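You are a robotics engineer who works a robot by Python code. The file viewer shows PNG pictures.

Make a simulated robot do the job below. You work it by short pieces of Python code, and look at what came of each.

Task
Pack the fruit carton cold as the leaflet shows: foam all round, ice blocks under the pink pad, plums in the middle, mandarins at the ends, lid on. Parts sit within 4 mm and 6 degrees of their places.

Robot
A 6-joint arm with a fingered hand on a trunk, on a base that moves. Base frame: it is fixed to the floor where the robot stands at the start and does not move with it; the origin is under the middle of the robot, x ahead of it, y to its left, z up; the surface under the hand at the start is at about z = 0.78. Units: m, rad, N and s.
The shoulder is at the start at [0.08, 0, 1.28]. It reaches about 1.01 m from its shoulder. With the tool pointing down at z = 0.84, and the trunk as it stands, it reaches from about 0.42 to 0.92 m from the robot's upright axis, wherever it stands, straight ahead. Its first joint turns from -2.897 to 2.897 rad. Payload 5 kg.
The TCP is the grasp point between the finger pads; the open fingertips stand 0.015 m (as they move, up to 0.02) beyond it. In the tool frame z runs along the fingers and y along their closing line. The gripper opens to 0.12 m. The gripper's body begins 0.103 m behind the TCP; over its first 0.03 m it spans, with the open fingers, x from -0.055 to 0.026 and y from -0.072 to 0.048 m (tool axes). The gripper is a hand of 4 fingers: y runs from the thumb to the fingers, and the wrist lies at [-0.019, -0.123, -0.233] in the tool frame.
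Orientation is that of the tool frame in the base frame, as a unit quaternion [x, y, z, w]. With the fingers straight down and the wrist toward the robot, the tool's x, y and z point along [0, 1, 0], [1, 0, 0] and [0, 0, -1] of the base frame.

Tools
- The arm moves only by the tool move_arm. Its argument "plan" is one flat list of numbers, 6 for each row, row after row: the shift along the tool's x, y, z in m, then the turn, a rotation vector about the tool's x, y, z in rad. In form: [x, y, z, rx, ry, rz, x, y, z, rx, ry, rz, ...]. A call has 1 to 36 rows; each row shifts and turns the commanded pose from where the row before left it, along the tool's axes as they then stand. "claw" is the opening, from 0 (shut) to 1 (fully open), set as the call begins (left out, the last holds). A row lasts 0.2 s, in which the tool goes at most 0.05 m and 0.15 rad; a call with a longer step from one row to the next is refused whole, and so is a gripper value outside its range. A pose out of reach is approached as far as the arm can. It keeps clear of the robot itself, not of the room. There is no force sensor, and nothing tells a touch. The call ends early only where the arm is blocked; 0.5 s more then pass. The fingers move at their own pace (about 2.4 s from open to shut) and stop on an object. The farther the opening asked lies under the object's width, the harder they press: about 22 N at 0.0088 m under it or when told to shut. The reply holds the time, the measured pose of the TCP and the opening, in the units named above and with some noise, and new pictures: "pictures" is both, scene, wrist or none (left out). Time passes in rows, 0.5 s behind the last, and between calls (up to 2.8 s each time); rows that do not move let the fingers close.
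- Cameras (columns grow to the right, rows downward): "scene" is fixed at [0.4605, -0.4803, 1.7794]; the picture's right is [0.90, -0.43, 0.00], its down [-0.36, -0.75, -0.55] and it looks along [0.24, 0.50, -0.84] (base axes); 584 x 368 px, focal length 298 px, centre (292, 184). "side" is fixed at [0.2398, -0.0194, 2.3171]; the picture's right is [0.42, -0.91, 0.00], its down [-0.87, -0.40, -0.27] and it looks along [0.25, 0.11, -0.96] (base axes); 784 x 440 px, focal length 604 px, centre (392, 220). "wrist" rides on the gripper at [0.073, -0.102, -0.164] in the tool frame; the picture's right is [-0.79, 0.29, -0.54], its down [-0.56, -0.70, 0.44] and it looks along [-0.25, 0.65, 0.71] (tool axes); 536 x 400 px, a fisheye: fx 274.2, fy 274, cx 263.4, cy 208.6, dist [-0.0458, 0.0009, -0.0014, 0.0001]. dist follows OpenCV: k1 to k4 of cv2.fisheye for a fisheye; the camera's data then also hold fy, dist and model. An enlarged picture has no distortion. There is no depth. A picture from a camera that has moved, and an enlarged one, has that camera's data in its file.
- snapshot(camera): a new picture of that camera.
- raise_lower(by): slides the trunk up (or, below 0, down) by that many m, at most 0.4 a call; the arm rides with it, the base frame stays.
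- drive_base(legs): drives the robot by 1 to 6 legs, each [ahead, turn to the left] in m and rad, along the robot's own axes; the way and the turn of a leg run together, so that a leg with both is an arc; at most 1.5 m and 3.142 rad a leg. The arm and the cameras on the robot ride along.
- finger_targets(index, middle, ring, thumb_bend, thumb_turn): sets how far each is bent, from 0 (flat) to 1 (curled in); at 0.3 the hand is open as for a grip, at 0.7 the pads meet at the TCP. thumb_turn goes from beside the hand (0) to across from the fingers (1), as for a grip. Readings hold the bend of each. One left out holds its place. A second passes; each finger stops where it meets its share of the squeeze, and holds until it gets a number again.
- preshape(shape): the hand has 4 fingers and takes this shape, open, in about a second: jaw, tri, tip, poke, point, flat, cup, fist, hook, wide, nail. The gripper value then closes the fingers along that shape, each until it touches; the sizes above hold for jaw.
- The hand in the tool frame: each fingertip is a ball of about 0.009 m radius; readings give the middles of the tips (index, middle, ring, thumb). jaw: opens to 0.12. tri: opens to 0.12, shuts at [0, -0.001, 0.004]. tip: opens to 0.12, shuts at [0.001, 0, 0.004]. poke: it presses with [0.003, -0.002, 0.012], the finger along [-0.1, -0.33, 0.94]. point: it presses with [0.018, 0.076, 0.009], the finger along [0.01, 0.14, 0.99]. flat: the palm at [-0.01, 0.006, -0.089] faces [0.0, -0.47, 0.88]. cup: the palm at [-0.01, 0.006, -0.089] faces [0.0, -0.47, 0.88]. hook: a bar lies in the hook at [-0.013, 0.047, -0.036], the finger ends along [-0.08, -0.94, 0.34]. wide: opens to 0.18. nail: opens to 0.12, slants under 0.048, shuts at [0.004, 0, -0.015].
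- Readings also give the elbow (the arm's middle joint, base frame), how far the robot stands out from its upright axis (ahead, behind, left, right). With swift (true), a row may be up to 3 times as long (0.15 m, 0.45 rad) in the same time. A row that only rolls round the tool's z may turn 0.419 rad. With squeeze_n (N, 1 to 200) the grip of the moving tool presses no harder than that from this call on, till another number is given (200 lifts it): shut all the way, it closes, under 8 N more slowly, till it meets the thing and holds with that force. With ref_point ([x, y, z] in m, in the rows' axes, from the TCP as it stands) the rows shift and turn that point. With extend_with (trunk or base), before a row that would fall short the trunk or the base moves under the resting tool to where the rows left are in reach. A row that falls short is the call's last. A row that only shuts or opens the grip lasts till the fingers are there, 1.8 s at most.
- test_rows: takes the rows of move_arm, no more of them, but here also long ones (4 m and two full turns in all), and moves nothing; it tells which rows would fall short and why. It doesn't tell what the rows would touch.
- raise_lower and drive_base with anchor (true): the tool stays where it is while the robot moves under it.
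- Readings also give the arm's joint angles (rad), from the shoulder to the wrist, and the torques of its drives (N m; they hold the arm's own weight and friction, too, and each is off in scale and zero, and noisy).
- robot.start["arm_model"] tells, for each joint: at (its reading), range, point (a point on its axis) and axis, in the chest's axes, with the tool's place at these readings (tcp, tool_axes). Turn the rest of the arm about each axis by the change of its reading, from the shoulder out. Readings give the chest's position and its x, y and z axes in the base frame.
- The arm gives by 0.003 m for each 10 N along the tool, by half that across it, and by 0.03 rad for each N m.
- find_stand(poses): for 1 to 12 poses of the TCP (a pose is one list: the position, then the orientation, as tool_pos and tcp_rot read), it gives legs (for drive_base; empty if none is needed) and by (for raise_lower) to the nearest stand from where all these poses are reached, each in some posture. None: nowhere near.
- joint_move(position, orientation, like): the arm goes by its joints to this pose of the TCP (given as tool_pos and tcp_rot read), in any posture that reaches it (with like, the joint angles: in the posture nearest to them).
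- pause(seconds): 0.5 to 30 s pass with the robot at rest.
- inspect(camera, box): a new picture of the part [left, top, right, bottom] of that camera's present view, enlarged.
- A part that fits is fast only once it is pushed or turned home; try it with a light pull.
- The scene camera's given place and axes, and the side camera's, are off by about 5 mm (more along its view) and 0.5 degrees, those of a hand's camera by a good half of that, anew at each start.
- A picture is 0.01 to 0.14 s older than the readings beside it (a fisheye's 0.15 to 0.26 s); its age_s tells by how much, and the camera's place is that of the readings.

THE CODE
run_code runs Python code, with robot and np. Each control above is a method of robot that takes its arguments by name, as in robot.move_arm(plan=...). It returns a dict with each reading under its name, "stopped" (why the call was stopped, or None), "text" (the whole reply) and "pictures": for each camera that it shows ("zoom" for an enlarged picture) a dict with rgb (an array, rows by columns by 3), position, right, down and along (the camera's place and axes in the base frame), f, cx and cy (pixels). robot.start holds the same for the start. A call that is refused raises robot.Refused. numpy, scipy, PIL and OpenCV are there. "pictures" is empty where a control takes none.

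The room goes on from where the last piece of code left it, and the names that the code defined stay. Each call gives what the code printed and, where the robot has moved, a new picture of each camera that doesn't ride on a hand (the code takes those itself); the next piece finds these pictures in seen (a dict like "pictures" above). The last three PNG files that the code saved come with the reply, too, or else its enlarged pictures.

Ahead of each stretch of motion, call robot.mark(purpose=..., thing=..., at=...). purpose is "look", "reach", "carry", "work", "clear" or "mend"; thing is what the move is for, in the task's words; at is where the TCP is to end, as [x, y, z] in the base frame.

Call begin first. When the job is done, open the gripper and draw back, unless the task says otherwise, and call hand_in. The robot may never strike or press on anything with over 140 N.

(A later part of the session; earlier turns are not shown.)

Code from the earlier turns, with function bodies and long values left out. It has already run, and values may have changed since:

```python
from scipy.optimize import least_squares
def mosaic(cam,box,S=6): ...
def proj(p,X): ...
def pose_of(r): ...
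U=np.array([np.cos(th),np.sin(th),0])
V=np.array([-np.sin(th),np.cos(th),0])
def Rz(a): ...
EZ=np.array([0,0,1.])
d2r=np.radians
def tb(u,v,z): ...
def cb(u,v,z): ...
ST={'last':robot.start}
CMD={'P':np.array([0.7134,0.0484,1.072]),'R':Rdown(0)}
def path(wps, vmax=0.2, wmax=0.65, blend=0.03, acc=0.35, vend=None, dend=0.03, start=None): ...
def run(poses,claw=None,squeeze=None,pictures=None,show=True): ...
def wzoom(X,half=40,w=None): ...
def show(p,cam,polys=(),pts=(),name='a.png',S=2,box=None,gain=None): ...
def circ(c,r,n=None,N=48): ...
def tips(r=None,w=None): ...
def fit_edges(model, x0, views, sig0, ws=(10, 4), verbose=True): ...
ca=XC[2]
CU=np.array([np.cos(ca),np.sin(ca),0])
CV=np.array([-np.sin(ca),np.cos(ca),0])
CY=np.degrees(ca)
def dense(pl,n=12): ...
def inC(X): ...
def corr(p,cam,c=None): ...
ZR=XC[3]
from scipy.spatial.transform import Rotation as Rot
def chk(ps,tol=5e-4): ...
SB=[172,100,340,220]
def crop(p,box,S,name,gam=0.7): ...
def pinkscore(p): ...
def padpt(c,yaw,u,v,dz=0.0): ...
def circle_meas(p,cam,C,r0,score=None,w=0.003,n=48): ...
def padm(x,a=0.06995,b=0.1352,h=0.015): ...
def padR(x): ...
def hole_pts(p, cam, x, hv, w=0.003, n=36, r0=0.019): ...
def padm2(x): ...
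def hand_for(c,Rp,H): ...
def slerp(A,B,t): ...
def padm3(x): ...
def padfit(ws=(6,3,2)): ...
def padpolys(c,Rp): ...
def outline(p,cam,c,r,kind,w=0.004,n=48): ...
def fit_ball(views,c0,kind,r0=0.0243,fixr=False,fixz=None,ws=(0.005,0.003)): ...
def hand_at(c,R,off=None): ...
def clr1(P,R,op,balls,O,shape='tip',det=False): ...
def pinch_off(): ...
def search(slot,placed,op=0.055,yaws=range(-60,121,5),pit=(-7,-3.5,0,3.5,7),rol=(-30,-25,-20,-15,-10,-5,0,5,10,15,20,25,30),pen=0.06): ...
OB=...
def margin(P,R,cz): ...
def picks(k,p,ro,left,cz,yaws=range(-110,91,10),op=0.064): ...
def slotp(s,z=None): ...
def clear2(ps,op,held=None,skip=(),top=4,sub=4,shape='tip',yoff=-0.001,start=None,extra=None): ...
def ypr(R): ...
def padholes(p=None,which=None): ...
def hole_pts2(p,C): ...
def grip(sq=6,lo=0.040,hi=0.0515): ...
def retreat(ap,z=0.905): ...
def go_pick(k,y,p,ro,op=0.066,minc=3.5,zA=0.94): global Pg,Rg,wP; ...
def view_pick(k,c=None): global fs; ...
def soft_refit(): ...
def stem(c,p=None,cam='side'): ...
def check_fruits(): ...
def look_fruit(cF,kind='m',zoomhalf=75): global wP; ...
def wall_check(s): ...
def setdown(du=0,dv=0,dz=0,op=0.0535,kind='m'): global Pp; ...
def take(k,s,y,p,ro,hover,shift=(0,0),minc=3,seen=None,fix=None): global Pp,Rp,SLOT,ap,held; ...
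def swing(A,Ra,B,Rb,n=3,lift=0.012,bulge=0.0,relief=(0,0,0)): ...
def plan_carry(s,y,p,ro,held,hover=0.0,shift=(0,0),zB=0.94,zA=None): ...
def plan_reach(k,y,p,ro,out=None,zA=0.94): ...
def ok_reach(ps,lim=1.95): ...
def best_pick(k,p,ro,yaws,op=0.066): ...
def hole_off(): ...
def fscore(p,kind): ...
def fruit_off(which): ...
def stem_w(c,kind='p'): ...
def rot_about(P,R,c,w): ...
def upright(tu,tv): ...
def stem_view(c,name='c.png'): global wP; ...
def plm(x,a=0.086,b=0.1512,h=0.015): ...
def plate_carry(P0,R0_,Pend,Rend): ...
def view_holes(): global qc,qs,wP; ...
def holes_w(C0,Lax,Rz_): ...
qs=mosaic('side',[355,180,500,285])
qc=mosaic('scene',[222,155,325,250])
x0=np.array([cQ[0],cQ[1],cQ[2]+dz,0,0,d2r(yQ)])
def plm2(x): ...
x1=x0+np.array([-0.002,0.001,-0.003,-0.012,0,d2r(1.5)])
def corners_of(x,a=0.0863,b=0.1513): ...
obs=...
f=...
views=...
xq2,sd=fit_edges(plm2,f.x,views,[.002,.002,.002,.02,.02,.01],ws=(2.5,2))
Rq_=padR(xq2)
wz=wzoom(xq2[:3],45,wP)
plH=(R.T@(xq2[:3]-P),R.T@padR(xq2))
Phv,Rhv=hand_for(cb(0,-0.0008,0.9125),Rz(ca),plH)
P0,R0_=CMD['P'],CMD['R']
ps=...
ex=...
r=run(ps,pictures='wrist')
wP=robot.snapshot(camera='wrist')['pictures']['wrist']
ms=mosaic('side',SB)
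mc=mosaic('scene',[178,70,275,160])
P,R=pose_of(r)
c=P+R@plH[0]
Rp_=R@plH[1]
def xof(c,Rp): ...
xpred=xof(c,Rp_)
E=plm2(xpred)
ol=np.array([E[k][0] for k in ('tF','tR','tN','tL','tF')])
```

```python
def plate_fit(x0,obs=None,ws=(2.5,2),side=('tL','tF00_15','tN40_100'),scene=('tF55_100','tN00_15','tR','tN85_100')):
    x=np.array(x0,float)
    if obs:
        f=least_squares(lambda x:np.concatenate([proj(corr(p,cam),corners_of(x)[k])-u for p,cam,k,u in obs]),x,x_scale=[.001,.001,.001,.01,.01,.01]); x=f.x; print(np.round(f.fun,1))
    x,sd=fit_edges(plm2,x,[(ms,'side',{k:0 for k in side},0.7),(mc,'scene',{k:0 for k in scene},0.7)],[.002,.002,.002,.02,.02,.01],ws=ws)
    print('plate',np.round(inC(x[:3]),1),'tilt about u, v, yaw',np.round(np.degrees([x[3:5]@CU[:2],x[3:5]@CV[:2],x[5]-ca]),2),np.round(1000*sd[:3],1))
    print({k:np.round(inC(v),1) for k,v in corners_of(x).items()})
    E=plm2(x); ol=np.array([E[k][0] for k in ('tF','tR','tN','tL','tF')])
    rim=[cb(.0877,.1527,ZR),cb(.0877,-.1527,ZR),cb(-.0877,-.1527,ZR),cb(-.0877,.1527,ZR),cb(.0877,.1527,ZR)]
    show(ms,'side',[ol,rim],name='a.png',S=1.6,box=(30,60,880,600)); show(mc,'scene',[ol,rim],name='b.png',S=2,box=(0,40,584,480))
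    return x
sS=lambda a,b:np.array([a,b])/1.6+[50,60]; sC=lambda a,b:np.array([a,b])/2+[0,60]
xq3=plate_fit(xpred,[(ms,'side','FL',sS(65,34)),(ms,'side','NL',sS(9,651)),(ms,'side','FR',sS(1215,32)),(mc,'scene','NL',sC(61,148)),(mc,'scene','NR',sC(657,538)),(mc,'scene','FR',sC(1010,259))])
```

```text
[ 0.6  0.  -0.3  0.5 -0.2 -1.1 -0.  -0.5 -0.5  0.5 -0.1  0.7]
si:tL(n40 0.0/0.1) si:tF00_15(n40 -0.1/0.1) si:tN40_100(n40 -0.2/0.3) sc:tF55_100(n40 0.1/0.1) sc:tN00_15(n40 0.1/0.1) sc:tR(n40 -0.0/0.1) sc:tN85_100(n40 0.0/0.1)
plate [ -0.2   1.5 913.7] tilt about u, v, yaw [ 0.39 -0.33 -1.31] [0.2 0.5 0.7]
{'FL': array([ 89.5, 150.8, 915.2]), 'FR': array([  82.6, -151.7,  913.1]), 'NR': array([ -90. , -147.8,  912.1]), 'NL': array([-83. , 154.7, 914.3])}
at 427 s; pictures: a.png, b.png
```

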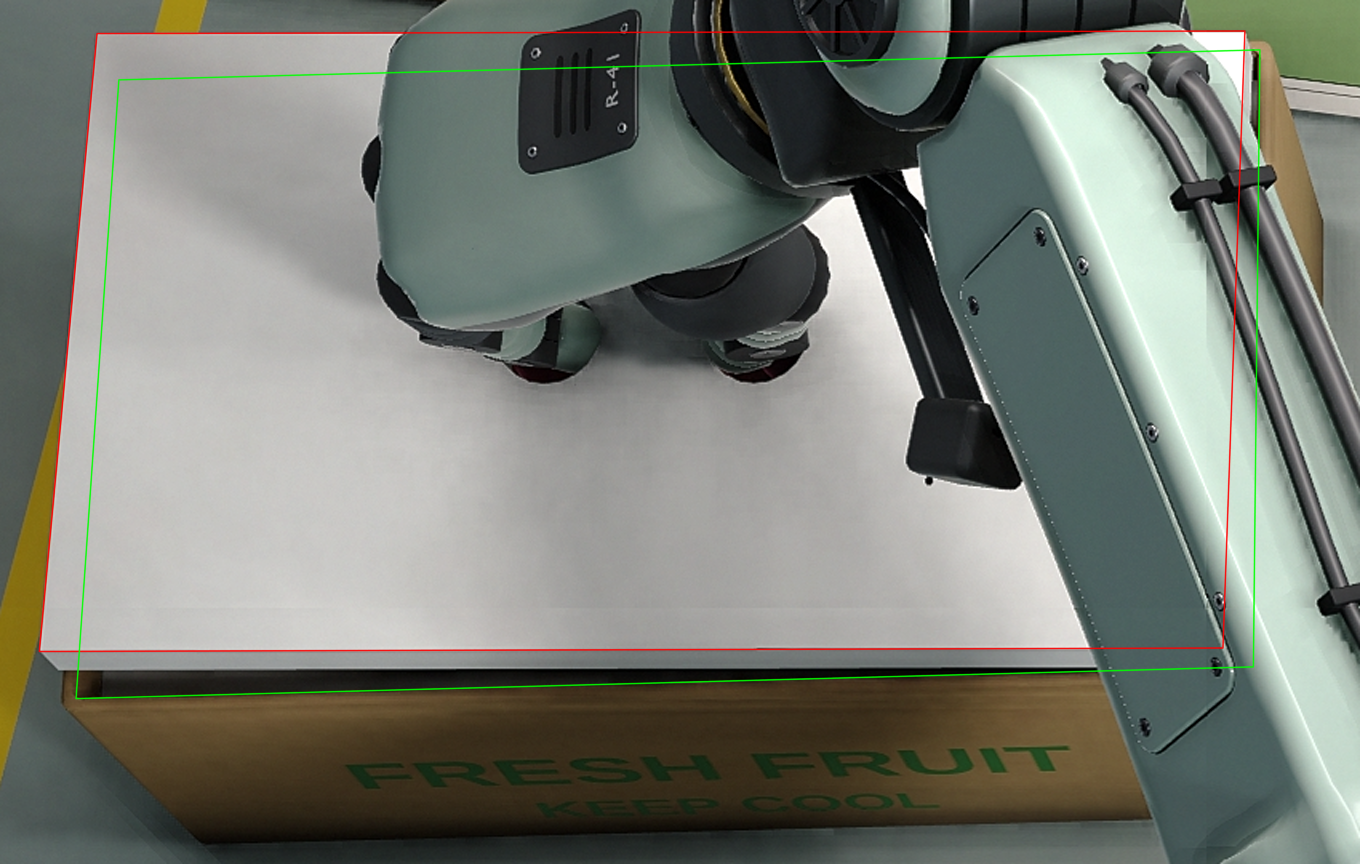

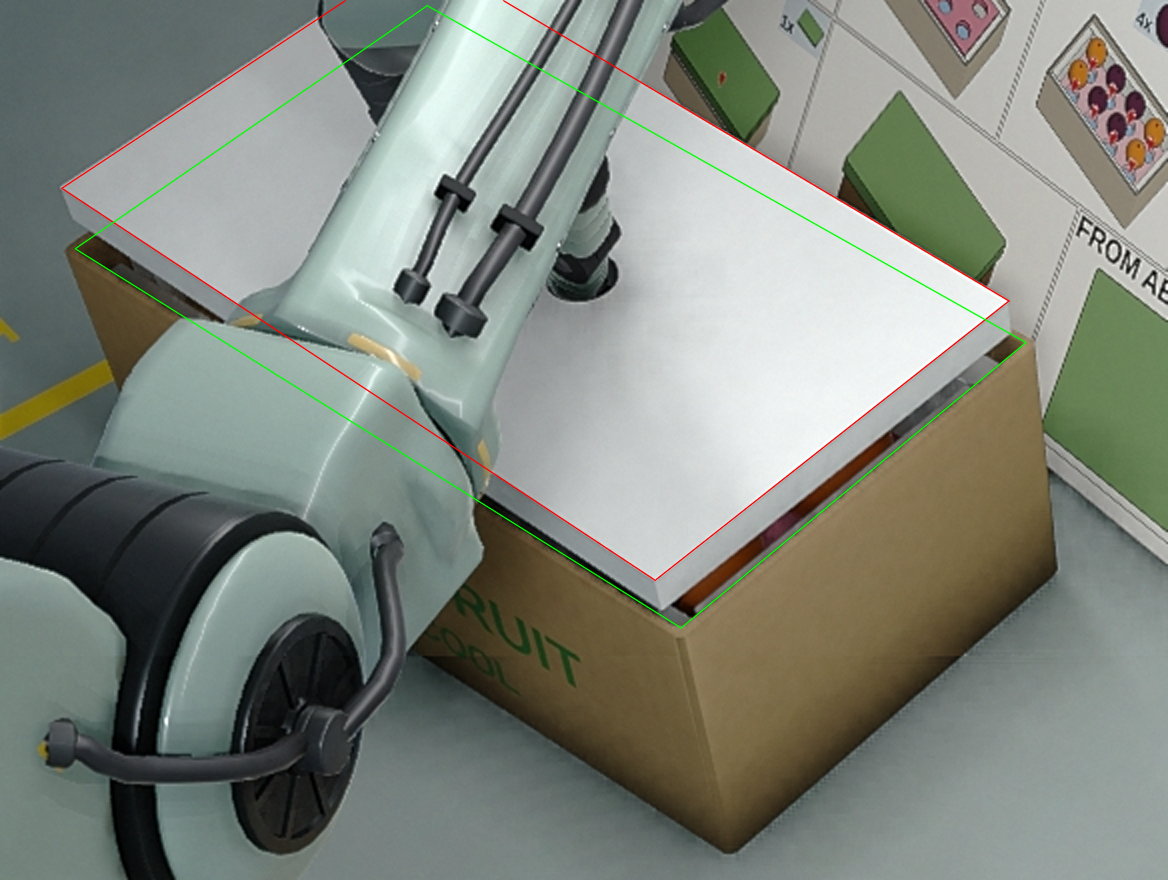

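```python
def move_held(xnow,ctarget,Rtarget):
    dR=Rtarget@padR(xnow).T; return ctarget+dR@(CMD['P']-np.array(xnow[:3])),dR@CMD['R']
Pn,Rn=move_held(xq3,cb(0.0001,0,0.9095),Rz(ca))
r=run([((CMD['P']+Pn)/2+0.001*EZ,slerp(CMD['R'],Rn,0.55)),(Pn+0.0007*EZ,Rn),(Pn,Rn)])
ms=mosaic('side',SB); mc=mosaic('scene',[178,70,275,160])
xq4=plate_fit([*cb(0,0,0.9095),0,0,ca],ws=(4,2.5,2))
```

```text
t=427.6 stopped None pos [0.6223 0.5594 0.9155] yaw 117.41 z [ 0.1035  0.0724 -0.992 ] w 0.0203
   off cmd mm [-0.6  0.   1.1] deg [ 0.17 -0.21  0.25]
si:tL(n40 -0.0/0.2) si:tF00_15(n40 -0.1/0.2) si:tN40_100(n40 -0.1/0.3) sc:tF55_100(n40 0.1/0.1) sc:tN00_15(n40 0.2/0.1) sc:tR(n40 -0.0/0.1) sc:tN85_100(n40 -0.1/0.1)
plate [  0.3  -0.1 909.7] tilt about u, v, yaw [-0.28 -0.33  0.23] [0.2 0.4 0.6]
{'FL': array([ 86. , 151.5, 909.5]), 'FR': array([  87.2, -151.1,  911. ]), 'NR': array([ -85.4, -151.8,  910. ]), 'NL': array([-86.6, 150.8, 908.5])}
at 428 s; pictures: scene, side, a.png, b.png
```

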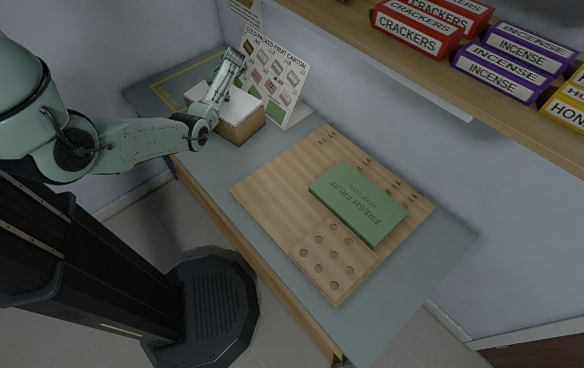

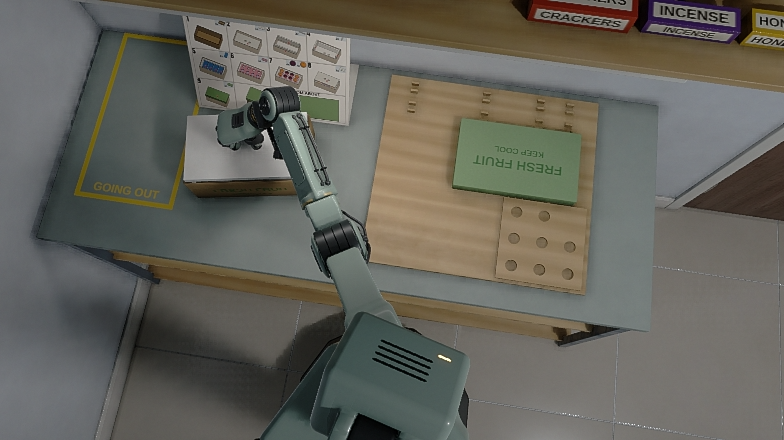

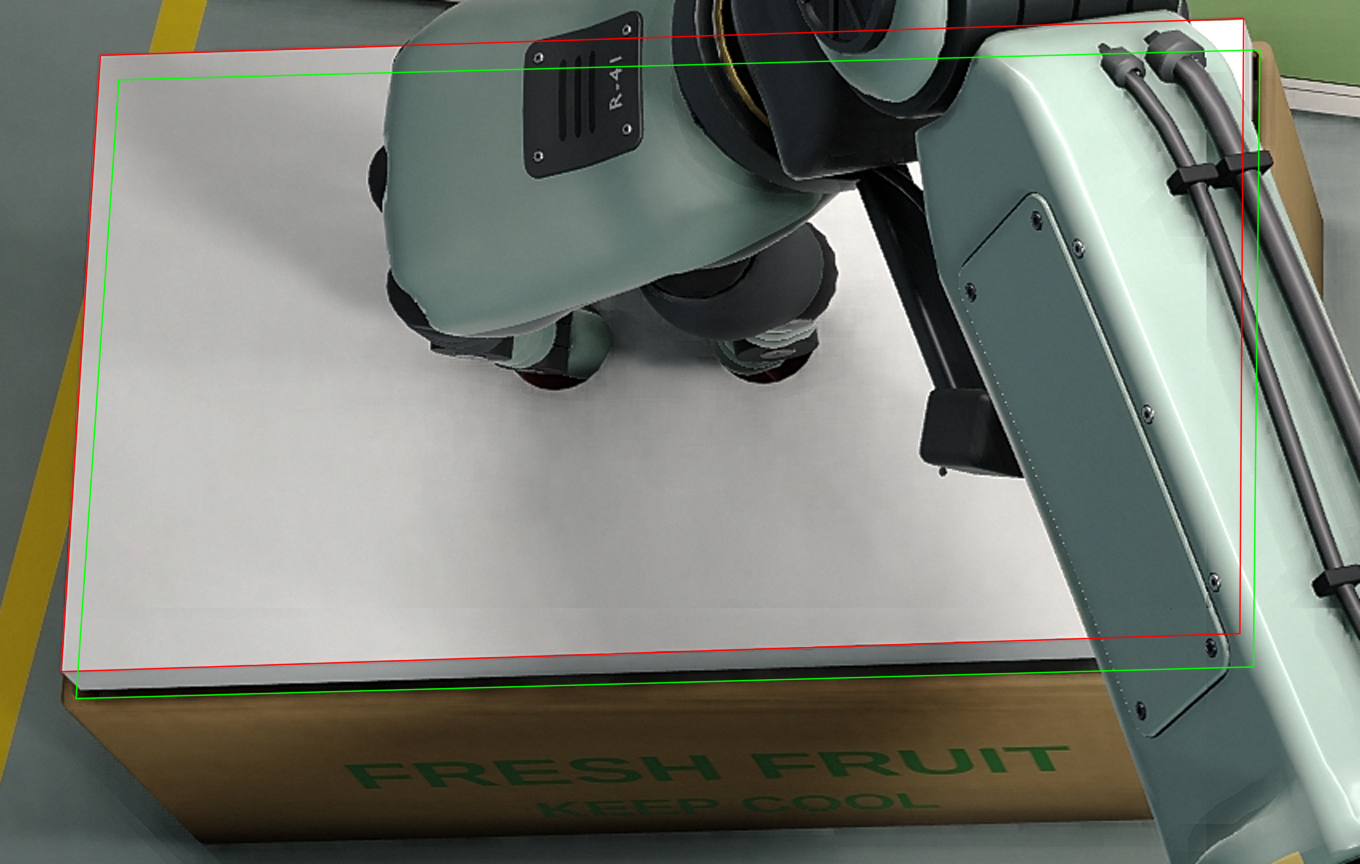

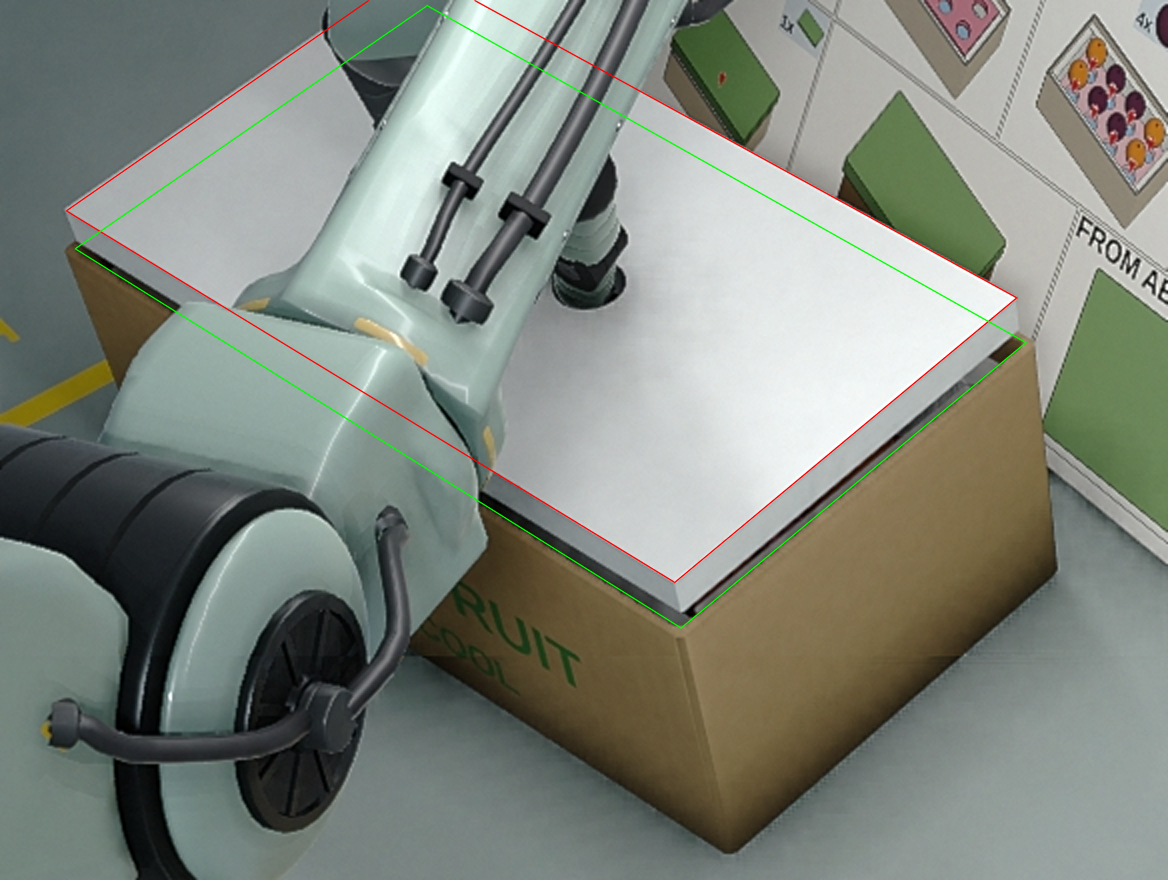

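```python
Rn=Rz(d2r(-0.2))@CMD['R']; Pn=CMD['P']-0.0002*CU
r=run([(Pn-0.001*EZ,Rn),(Pn-0.003*EZ,Rn),(Pn-0.006*EZ,Rn),(Pn-0.009*EZ,Rn)]); print(r['fingertips'])
ms=mosaic('side',SB); mc=mosaic('scene',[178,70,275,160])
xq5=plate_fit([*cb(0,0,0.9007),0,0,ca],ws=(3.5,2.5,2))
```

```text
t=428.7 stopped None pos [0.6229 0.56   0.9053] yaw 116.82 z [ 0.1025  0.0695 -0.9923] w 0.0198
   off cmd mm [ 0.2  0.7 -0.1] deg [ 0.06 -0.11 -0.13]
[[0.0011, 0.0206, 0.0059], [-0.011, -0.0038, -0.0657], [-0.0331, -0.0062, -0.0735], [0.0007, -0.0226, 0.004]]
si:tL(n40 -0.0/0.2) si:tF00_15(n40 -0.2/0.2) si:tN40_100(n40 -0.2/0.2) sc:tF55_100(n40 0.1/0.1) sc:tN00_15(n40 0.2/0.0) sc:tR(n40 -0.0/0.1) sc:tN85_100(n40 -0.0/0.1)
plate [  0.6   0.  900.4] tilt about u, v, yaw [-1.81  0.04 -0.37] [0.2 0.5 0.7]
{'FL': array([ 87.9, 150.7, 895.5]), 'FR': array([  86. , -151.7,  905.1]), 'NR': array([ -86.6, -150.6,  905.2]), 'NL': array([-84.7, 151.8, 895.6])}
at 429 s; pictures: scene, side, a.png, b.png
```

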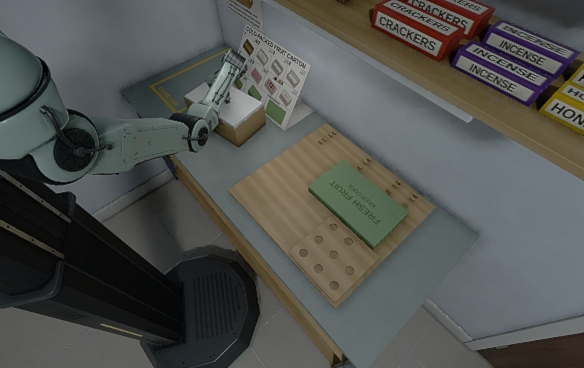

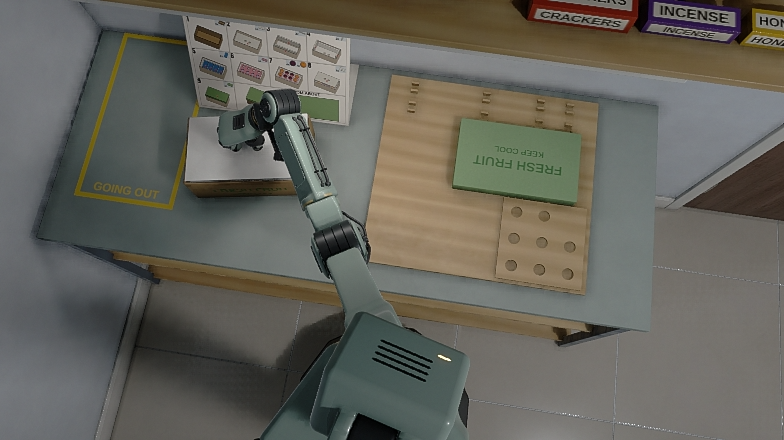

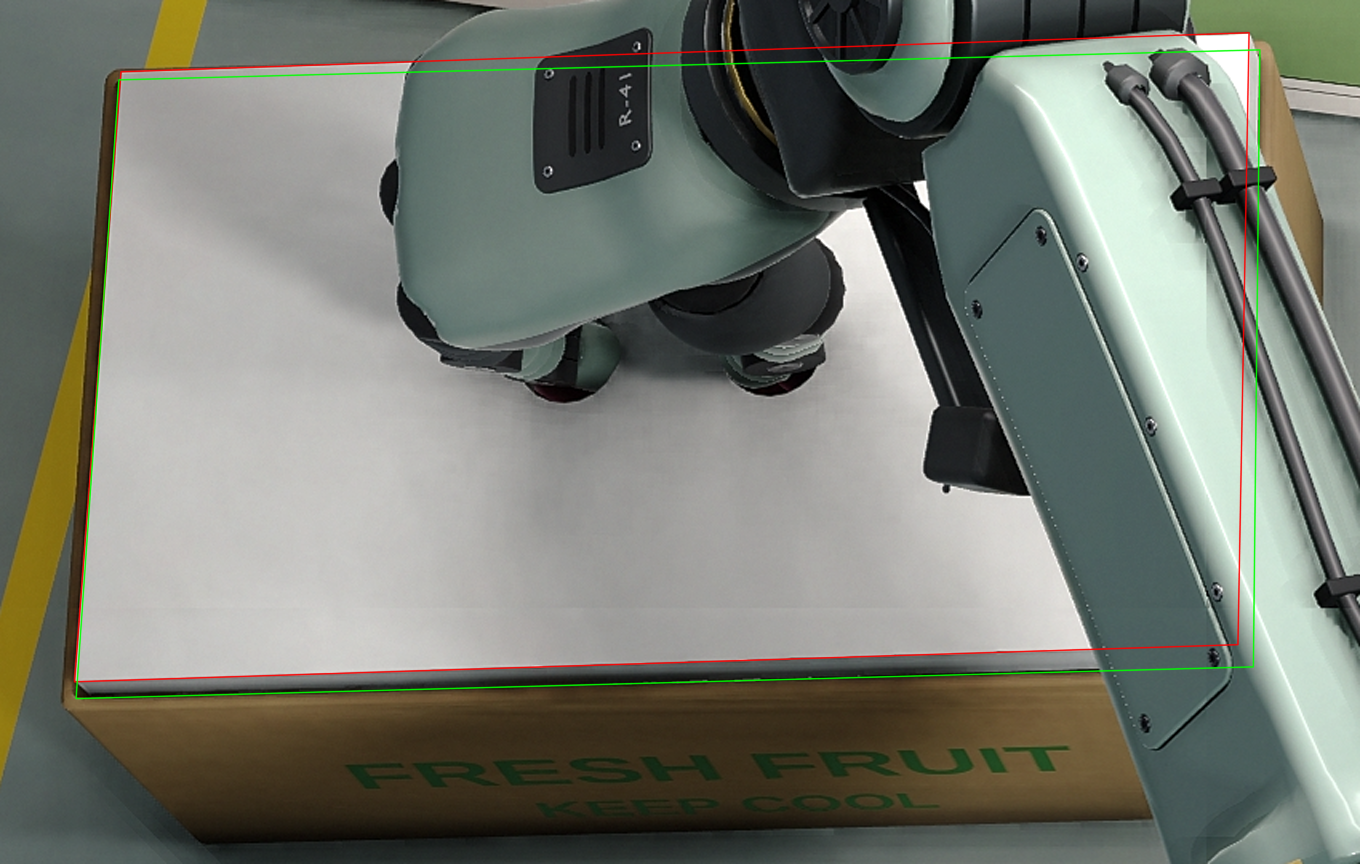

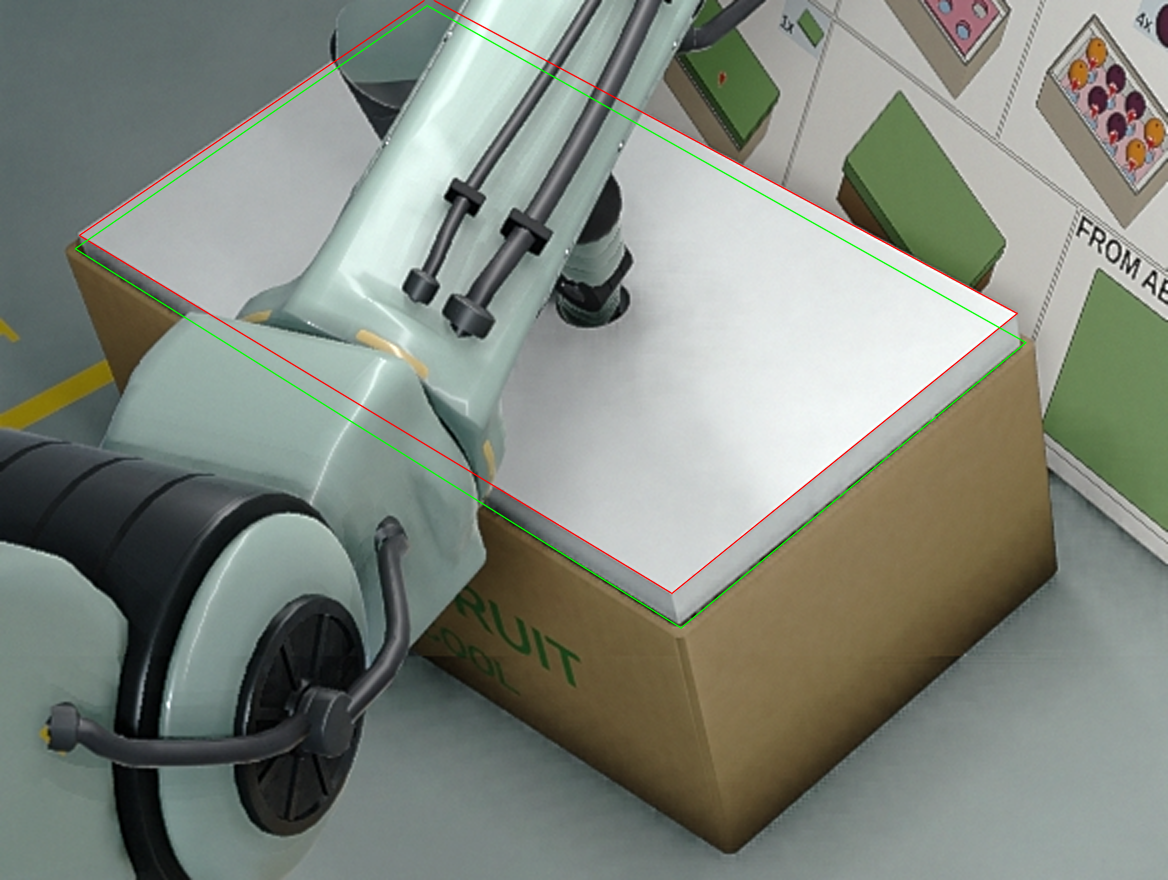

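```python
Rn=Rz(d2r(0.25))@CMD['R']; Pn=CMD['P']+0.0016*CV-0.0003*CU
r=run([(CMD['P']*0.4+Pn*0.6+0.0005*EZ,Rn),(Pn+0.0005*EZ,Rn),(Pn-0.001*EZ,Rn)]); print(r['fingertips'])
ms=mosaic('side',SB); mc=mosaic('scene',[178,70,275,160])
xq6=plate_fit(xq5+np.array([-0.0005,0.001,-0.001,0,0,0.004]),ws=(5,2.5,2))
```

```text
t=429.6 stopped None pos [0.6219 0.5604 0.9047] yaw 117.29 z [ 0.1022  0.0699 -0.9923] w 0.0198
   off cmd mm [ 0.1 -0.2  0.3] deg [ 0.04 -0.13  0.09]
[[0.0011, 0.0206, 0.0059], [-0.011, -0.0038, -0.0657], [-0.0331, -0.0062, -0.0735], [0.0007, -0.0226, 0.004]]
si:tL(n40 0.0/0.2) si:tF00_15(n40 -0.1/0.2) si:tN40_100(n40 -0.1/0.2) sc:tF55_100(n40 0.1/0.1) sc:tN00_15(n40 0.2/0.0) sc:tR(n40 0.0/0.1) sc:tN85_100(n40 -0.1/0.1)
plate [  0.3   1.3 898.9] tilt about u, v, yaw [-0.72 -0.3   0.25] [0.2 0.4 0.6]
{'FL': array([ 86. , 152.9, 897.4]), 'FR': array([  87.3, -149.6,  901.3]), 'NR': array([ -85.3, -150.4,  900.4]), 'NL': array([-86.6, 152.2, 896.5])}
at 430 s; pictures: scene, side, a.png, b.png
```

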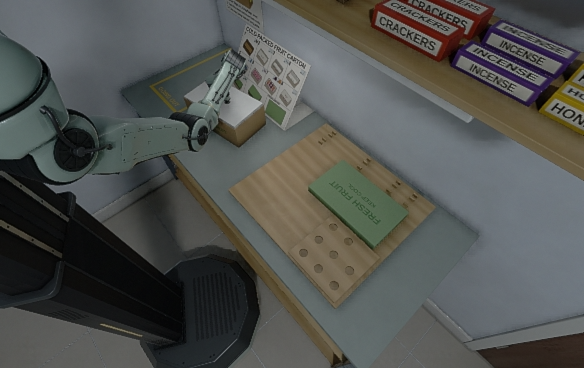

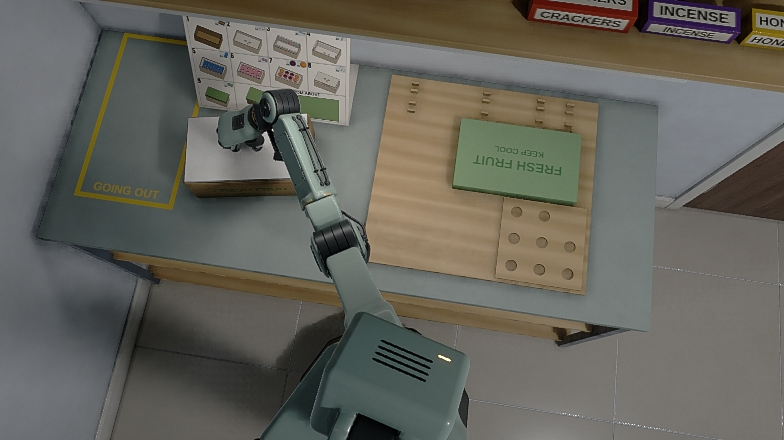

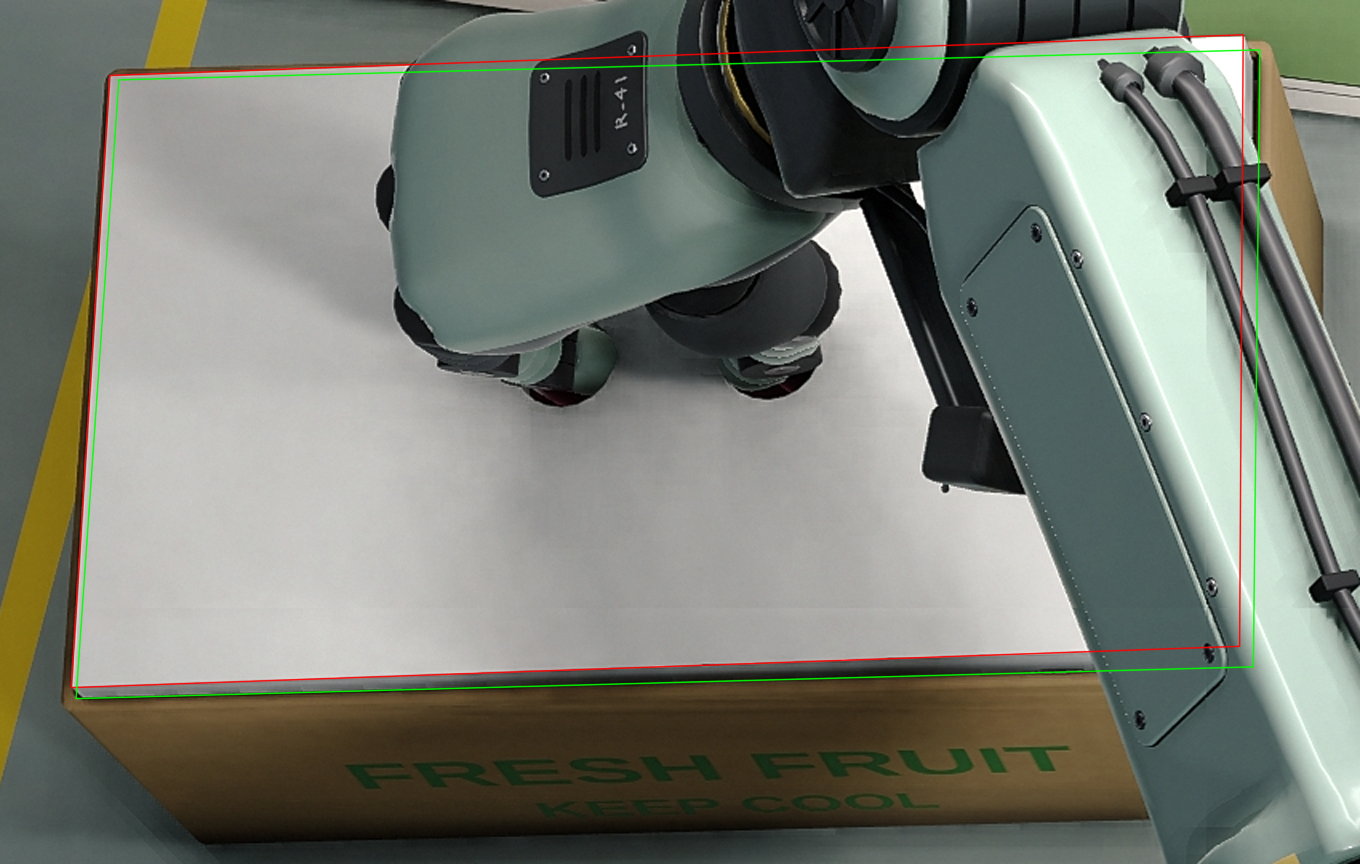

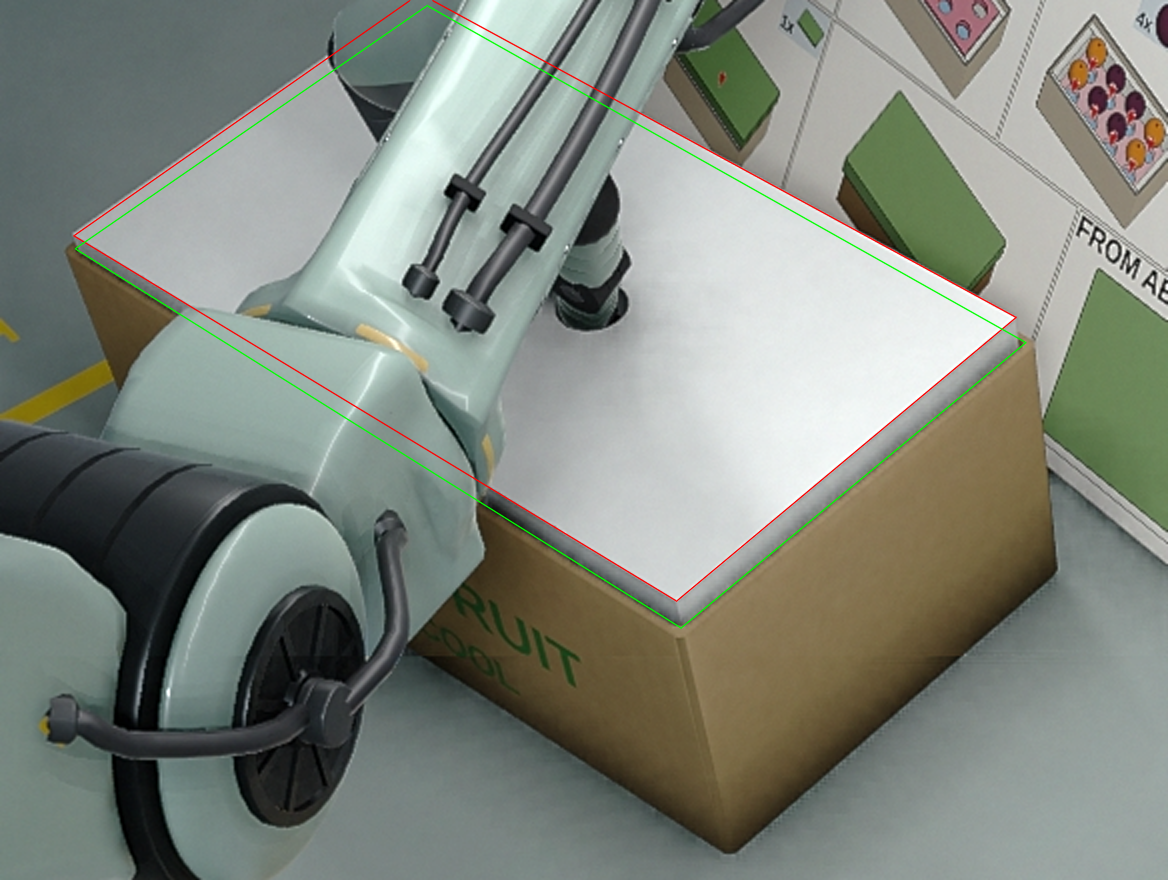

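```python
Rn=Rz(d2r(-0.1))@CMD['R']; Pn=CMD['P']-0.0006*CV-0.0001*CU
r=run([(Pn-0.002*EZ,Rn),(Pn-0.005*EZ,Rn),(Pn-0.008*EZ,Rn),(Pn-0.0098*EZ,Rn)]); print(r['fingertips'])
ms=mosaic('side',SB); mc=mosaic('scene',[178,70,275,160])
xq7=plate_fit([*cb(0.0002,0.0005,0.8895),0,0,ca],ws=(3,2.5,2),side=('tL','tF00_15'),scene=('tF55_100',))
crop(ms,(30,60,880,600),1.6,'a.png',0.8); crop(mc,(0,40,584,480),2,'b.png',0.7)
```

```text
t=430.6 stopped None pos [0.6213 0.5611 0.8953] yaw 117.30 z [ 0.1056  0.0728 -0.9917] w 0.0198
   off cmd mm [-0.6  1.1  0.7] deg [ 0.2  -0.32  0.19]
[[0.0011, 0.0206, 0.0059], [-0.011, -0.0038, -0.0657], [-0.0331, -0.0062, -0.0735], [0.0007, -0.0226, 0.004]]
si:tL(n40 0.0/0.2) si:tF00_15(n40 -0.0/0.2) sc:tF55_100(n40 0.0/0.1)
plate [  0.    1.  889.8] tilt about u, v, yaw [-0.35 -0.01  0.21] [1.  1.  1.5]
{'FL': array([ 85.7, 152.6, 888.9]), 'FR': array([  86.9, -150. ,  890.7]), 'NR': array([ -85.7, -150.6,  890.7]), 'NL': array([-86.8, 152. , 888.8])}
at 431 s; pictures: scene, side, a.png, b.png
```

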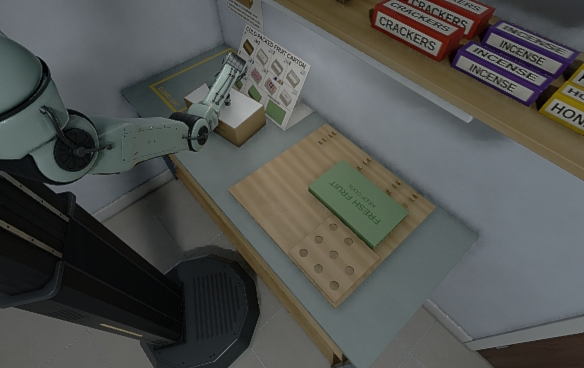

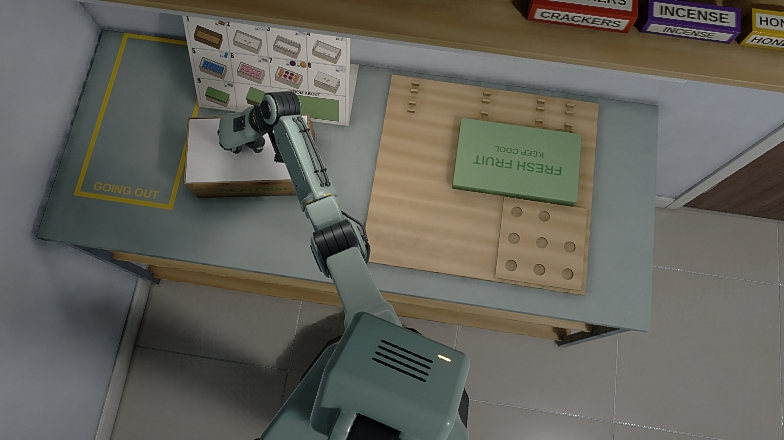

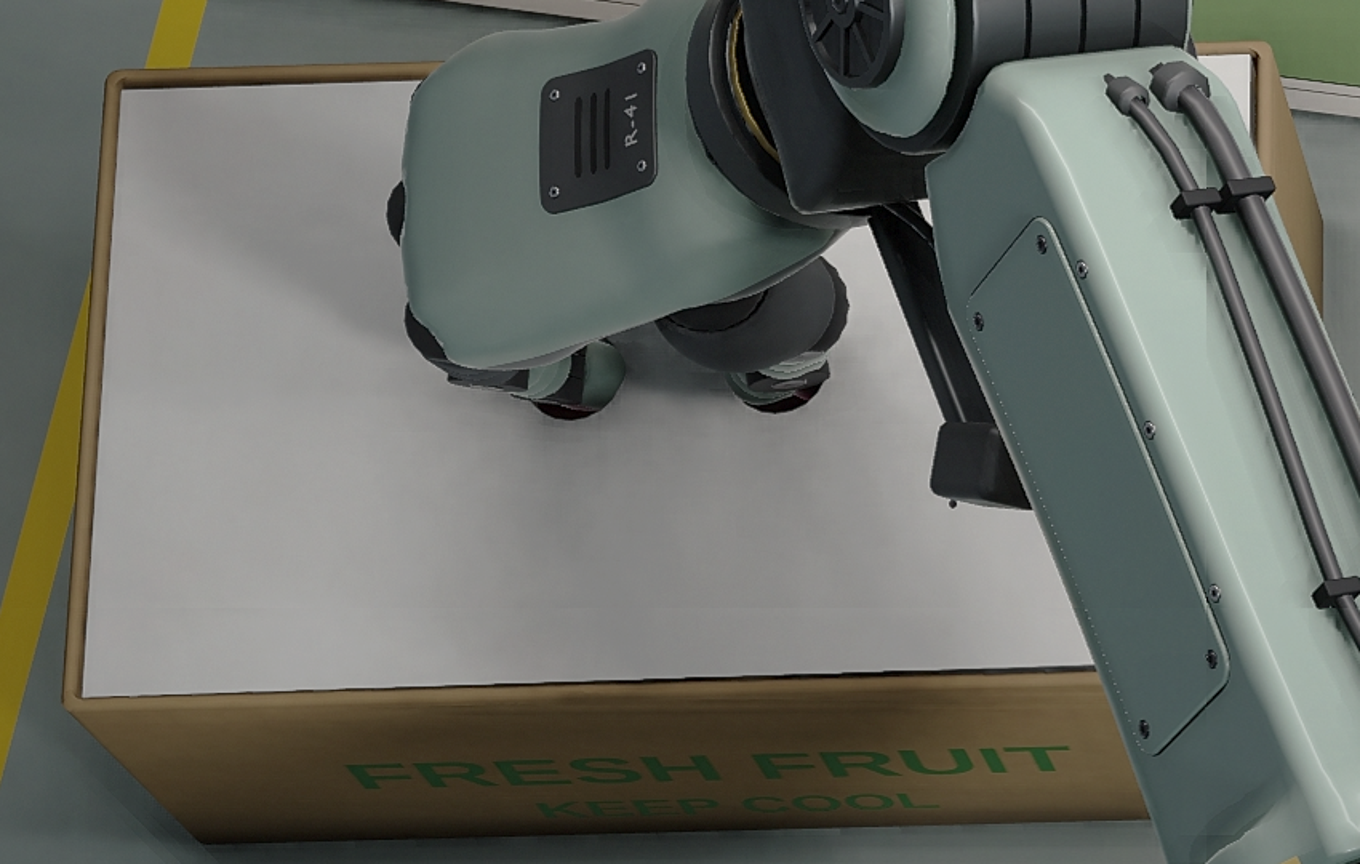

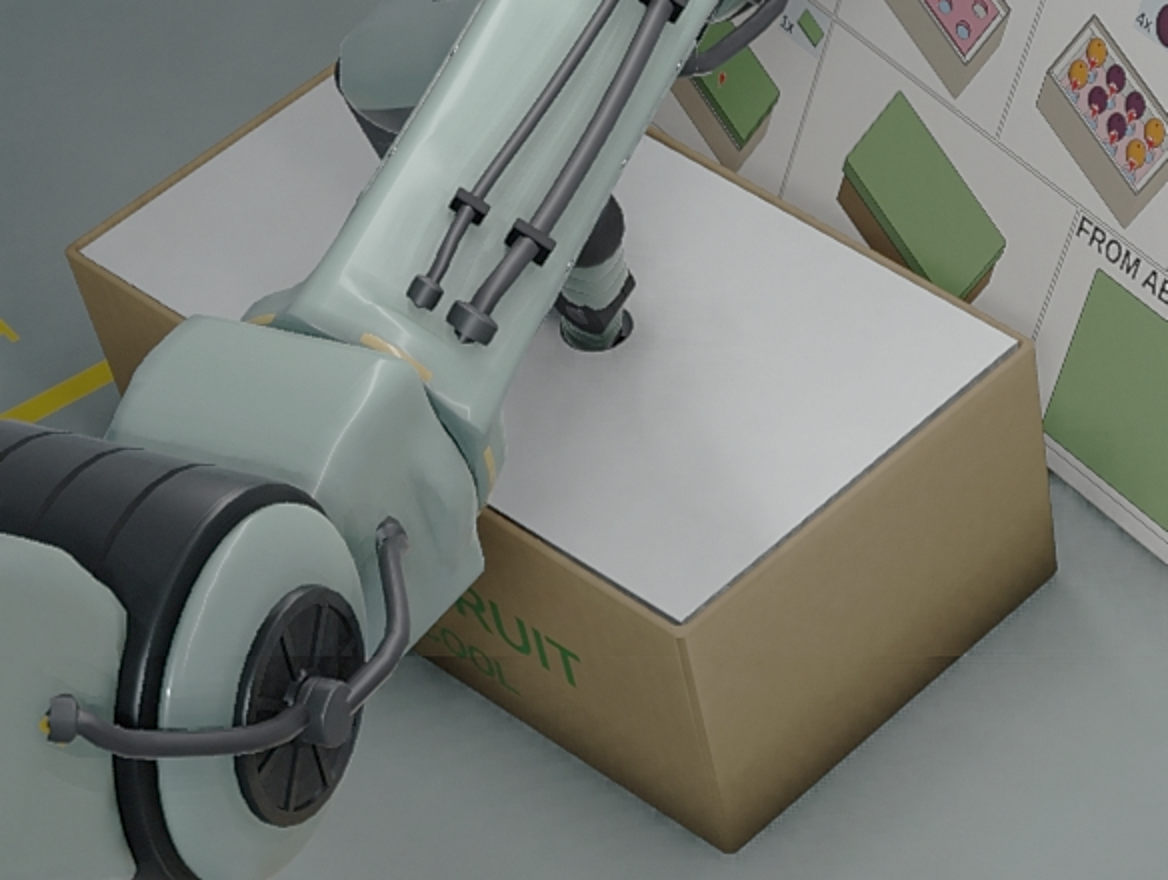

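```python
ls=mosaic('side',[440,105,595,215]); lc=mosaic('scene',[300,150,420,255])
crop(ls,(0,0,930,660),1.5,'a.png',0.8); crop(lc,(0,0,720,630),1.7,'b.png',0.7)
z=robot.inspect(camera='side',box=[178,10,355,125])['pictures']['zoom']
z2=robot.inspect(camera='scene',box=[225,20,315,135])['pictures']['zoom']
crop(z2,(0,0,z2['rgb'].shape[1],z2['rgb'].shape[0]),2.5,'c.png',0.7)
```

```text
at 431 s; pictures: a.png, b.png, c.png
```

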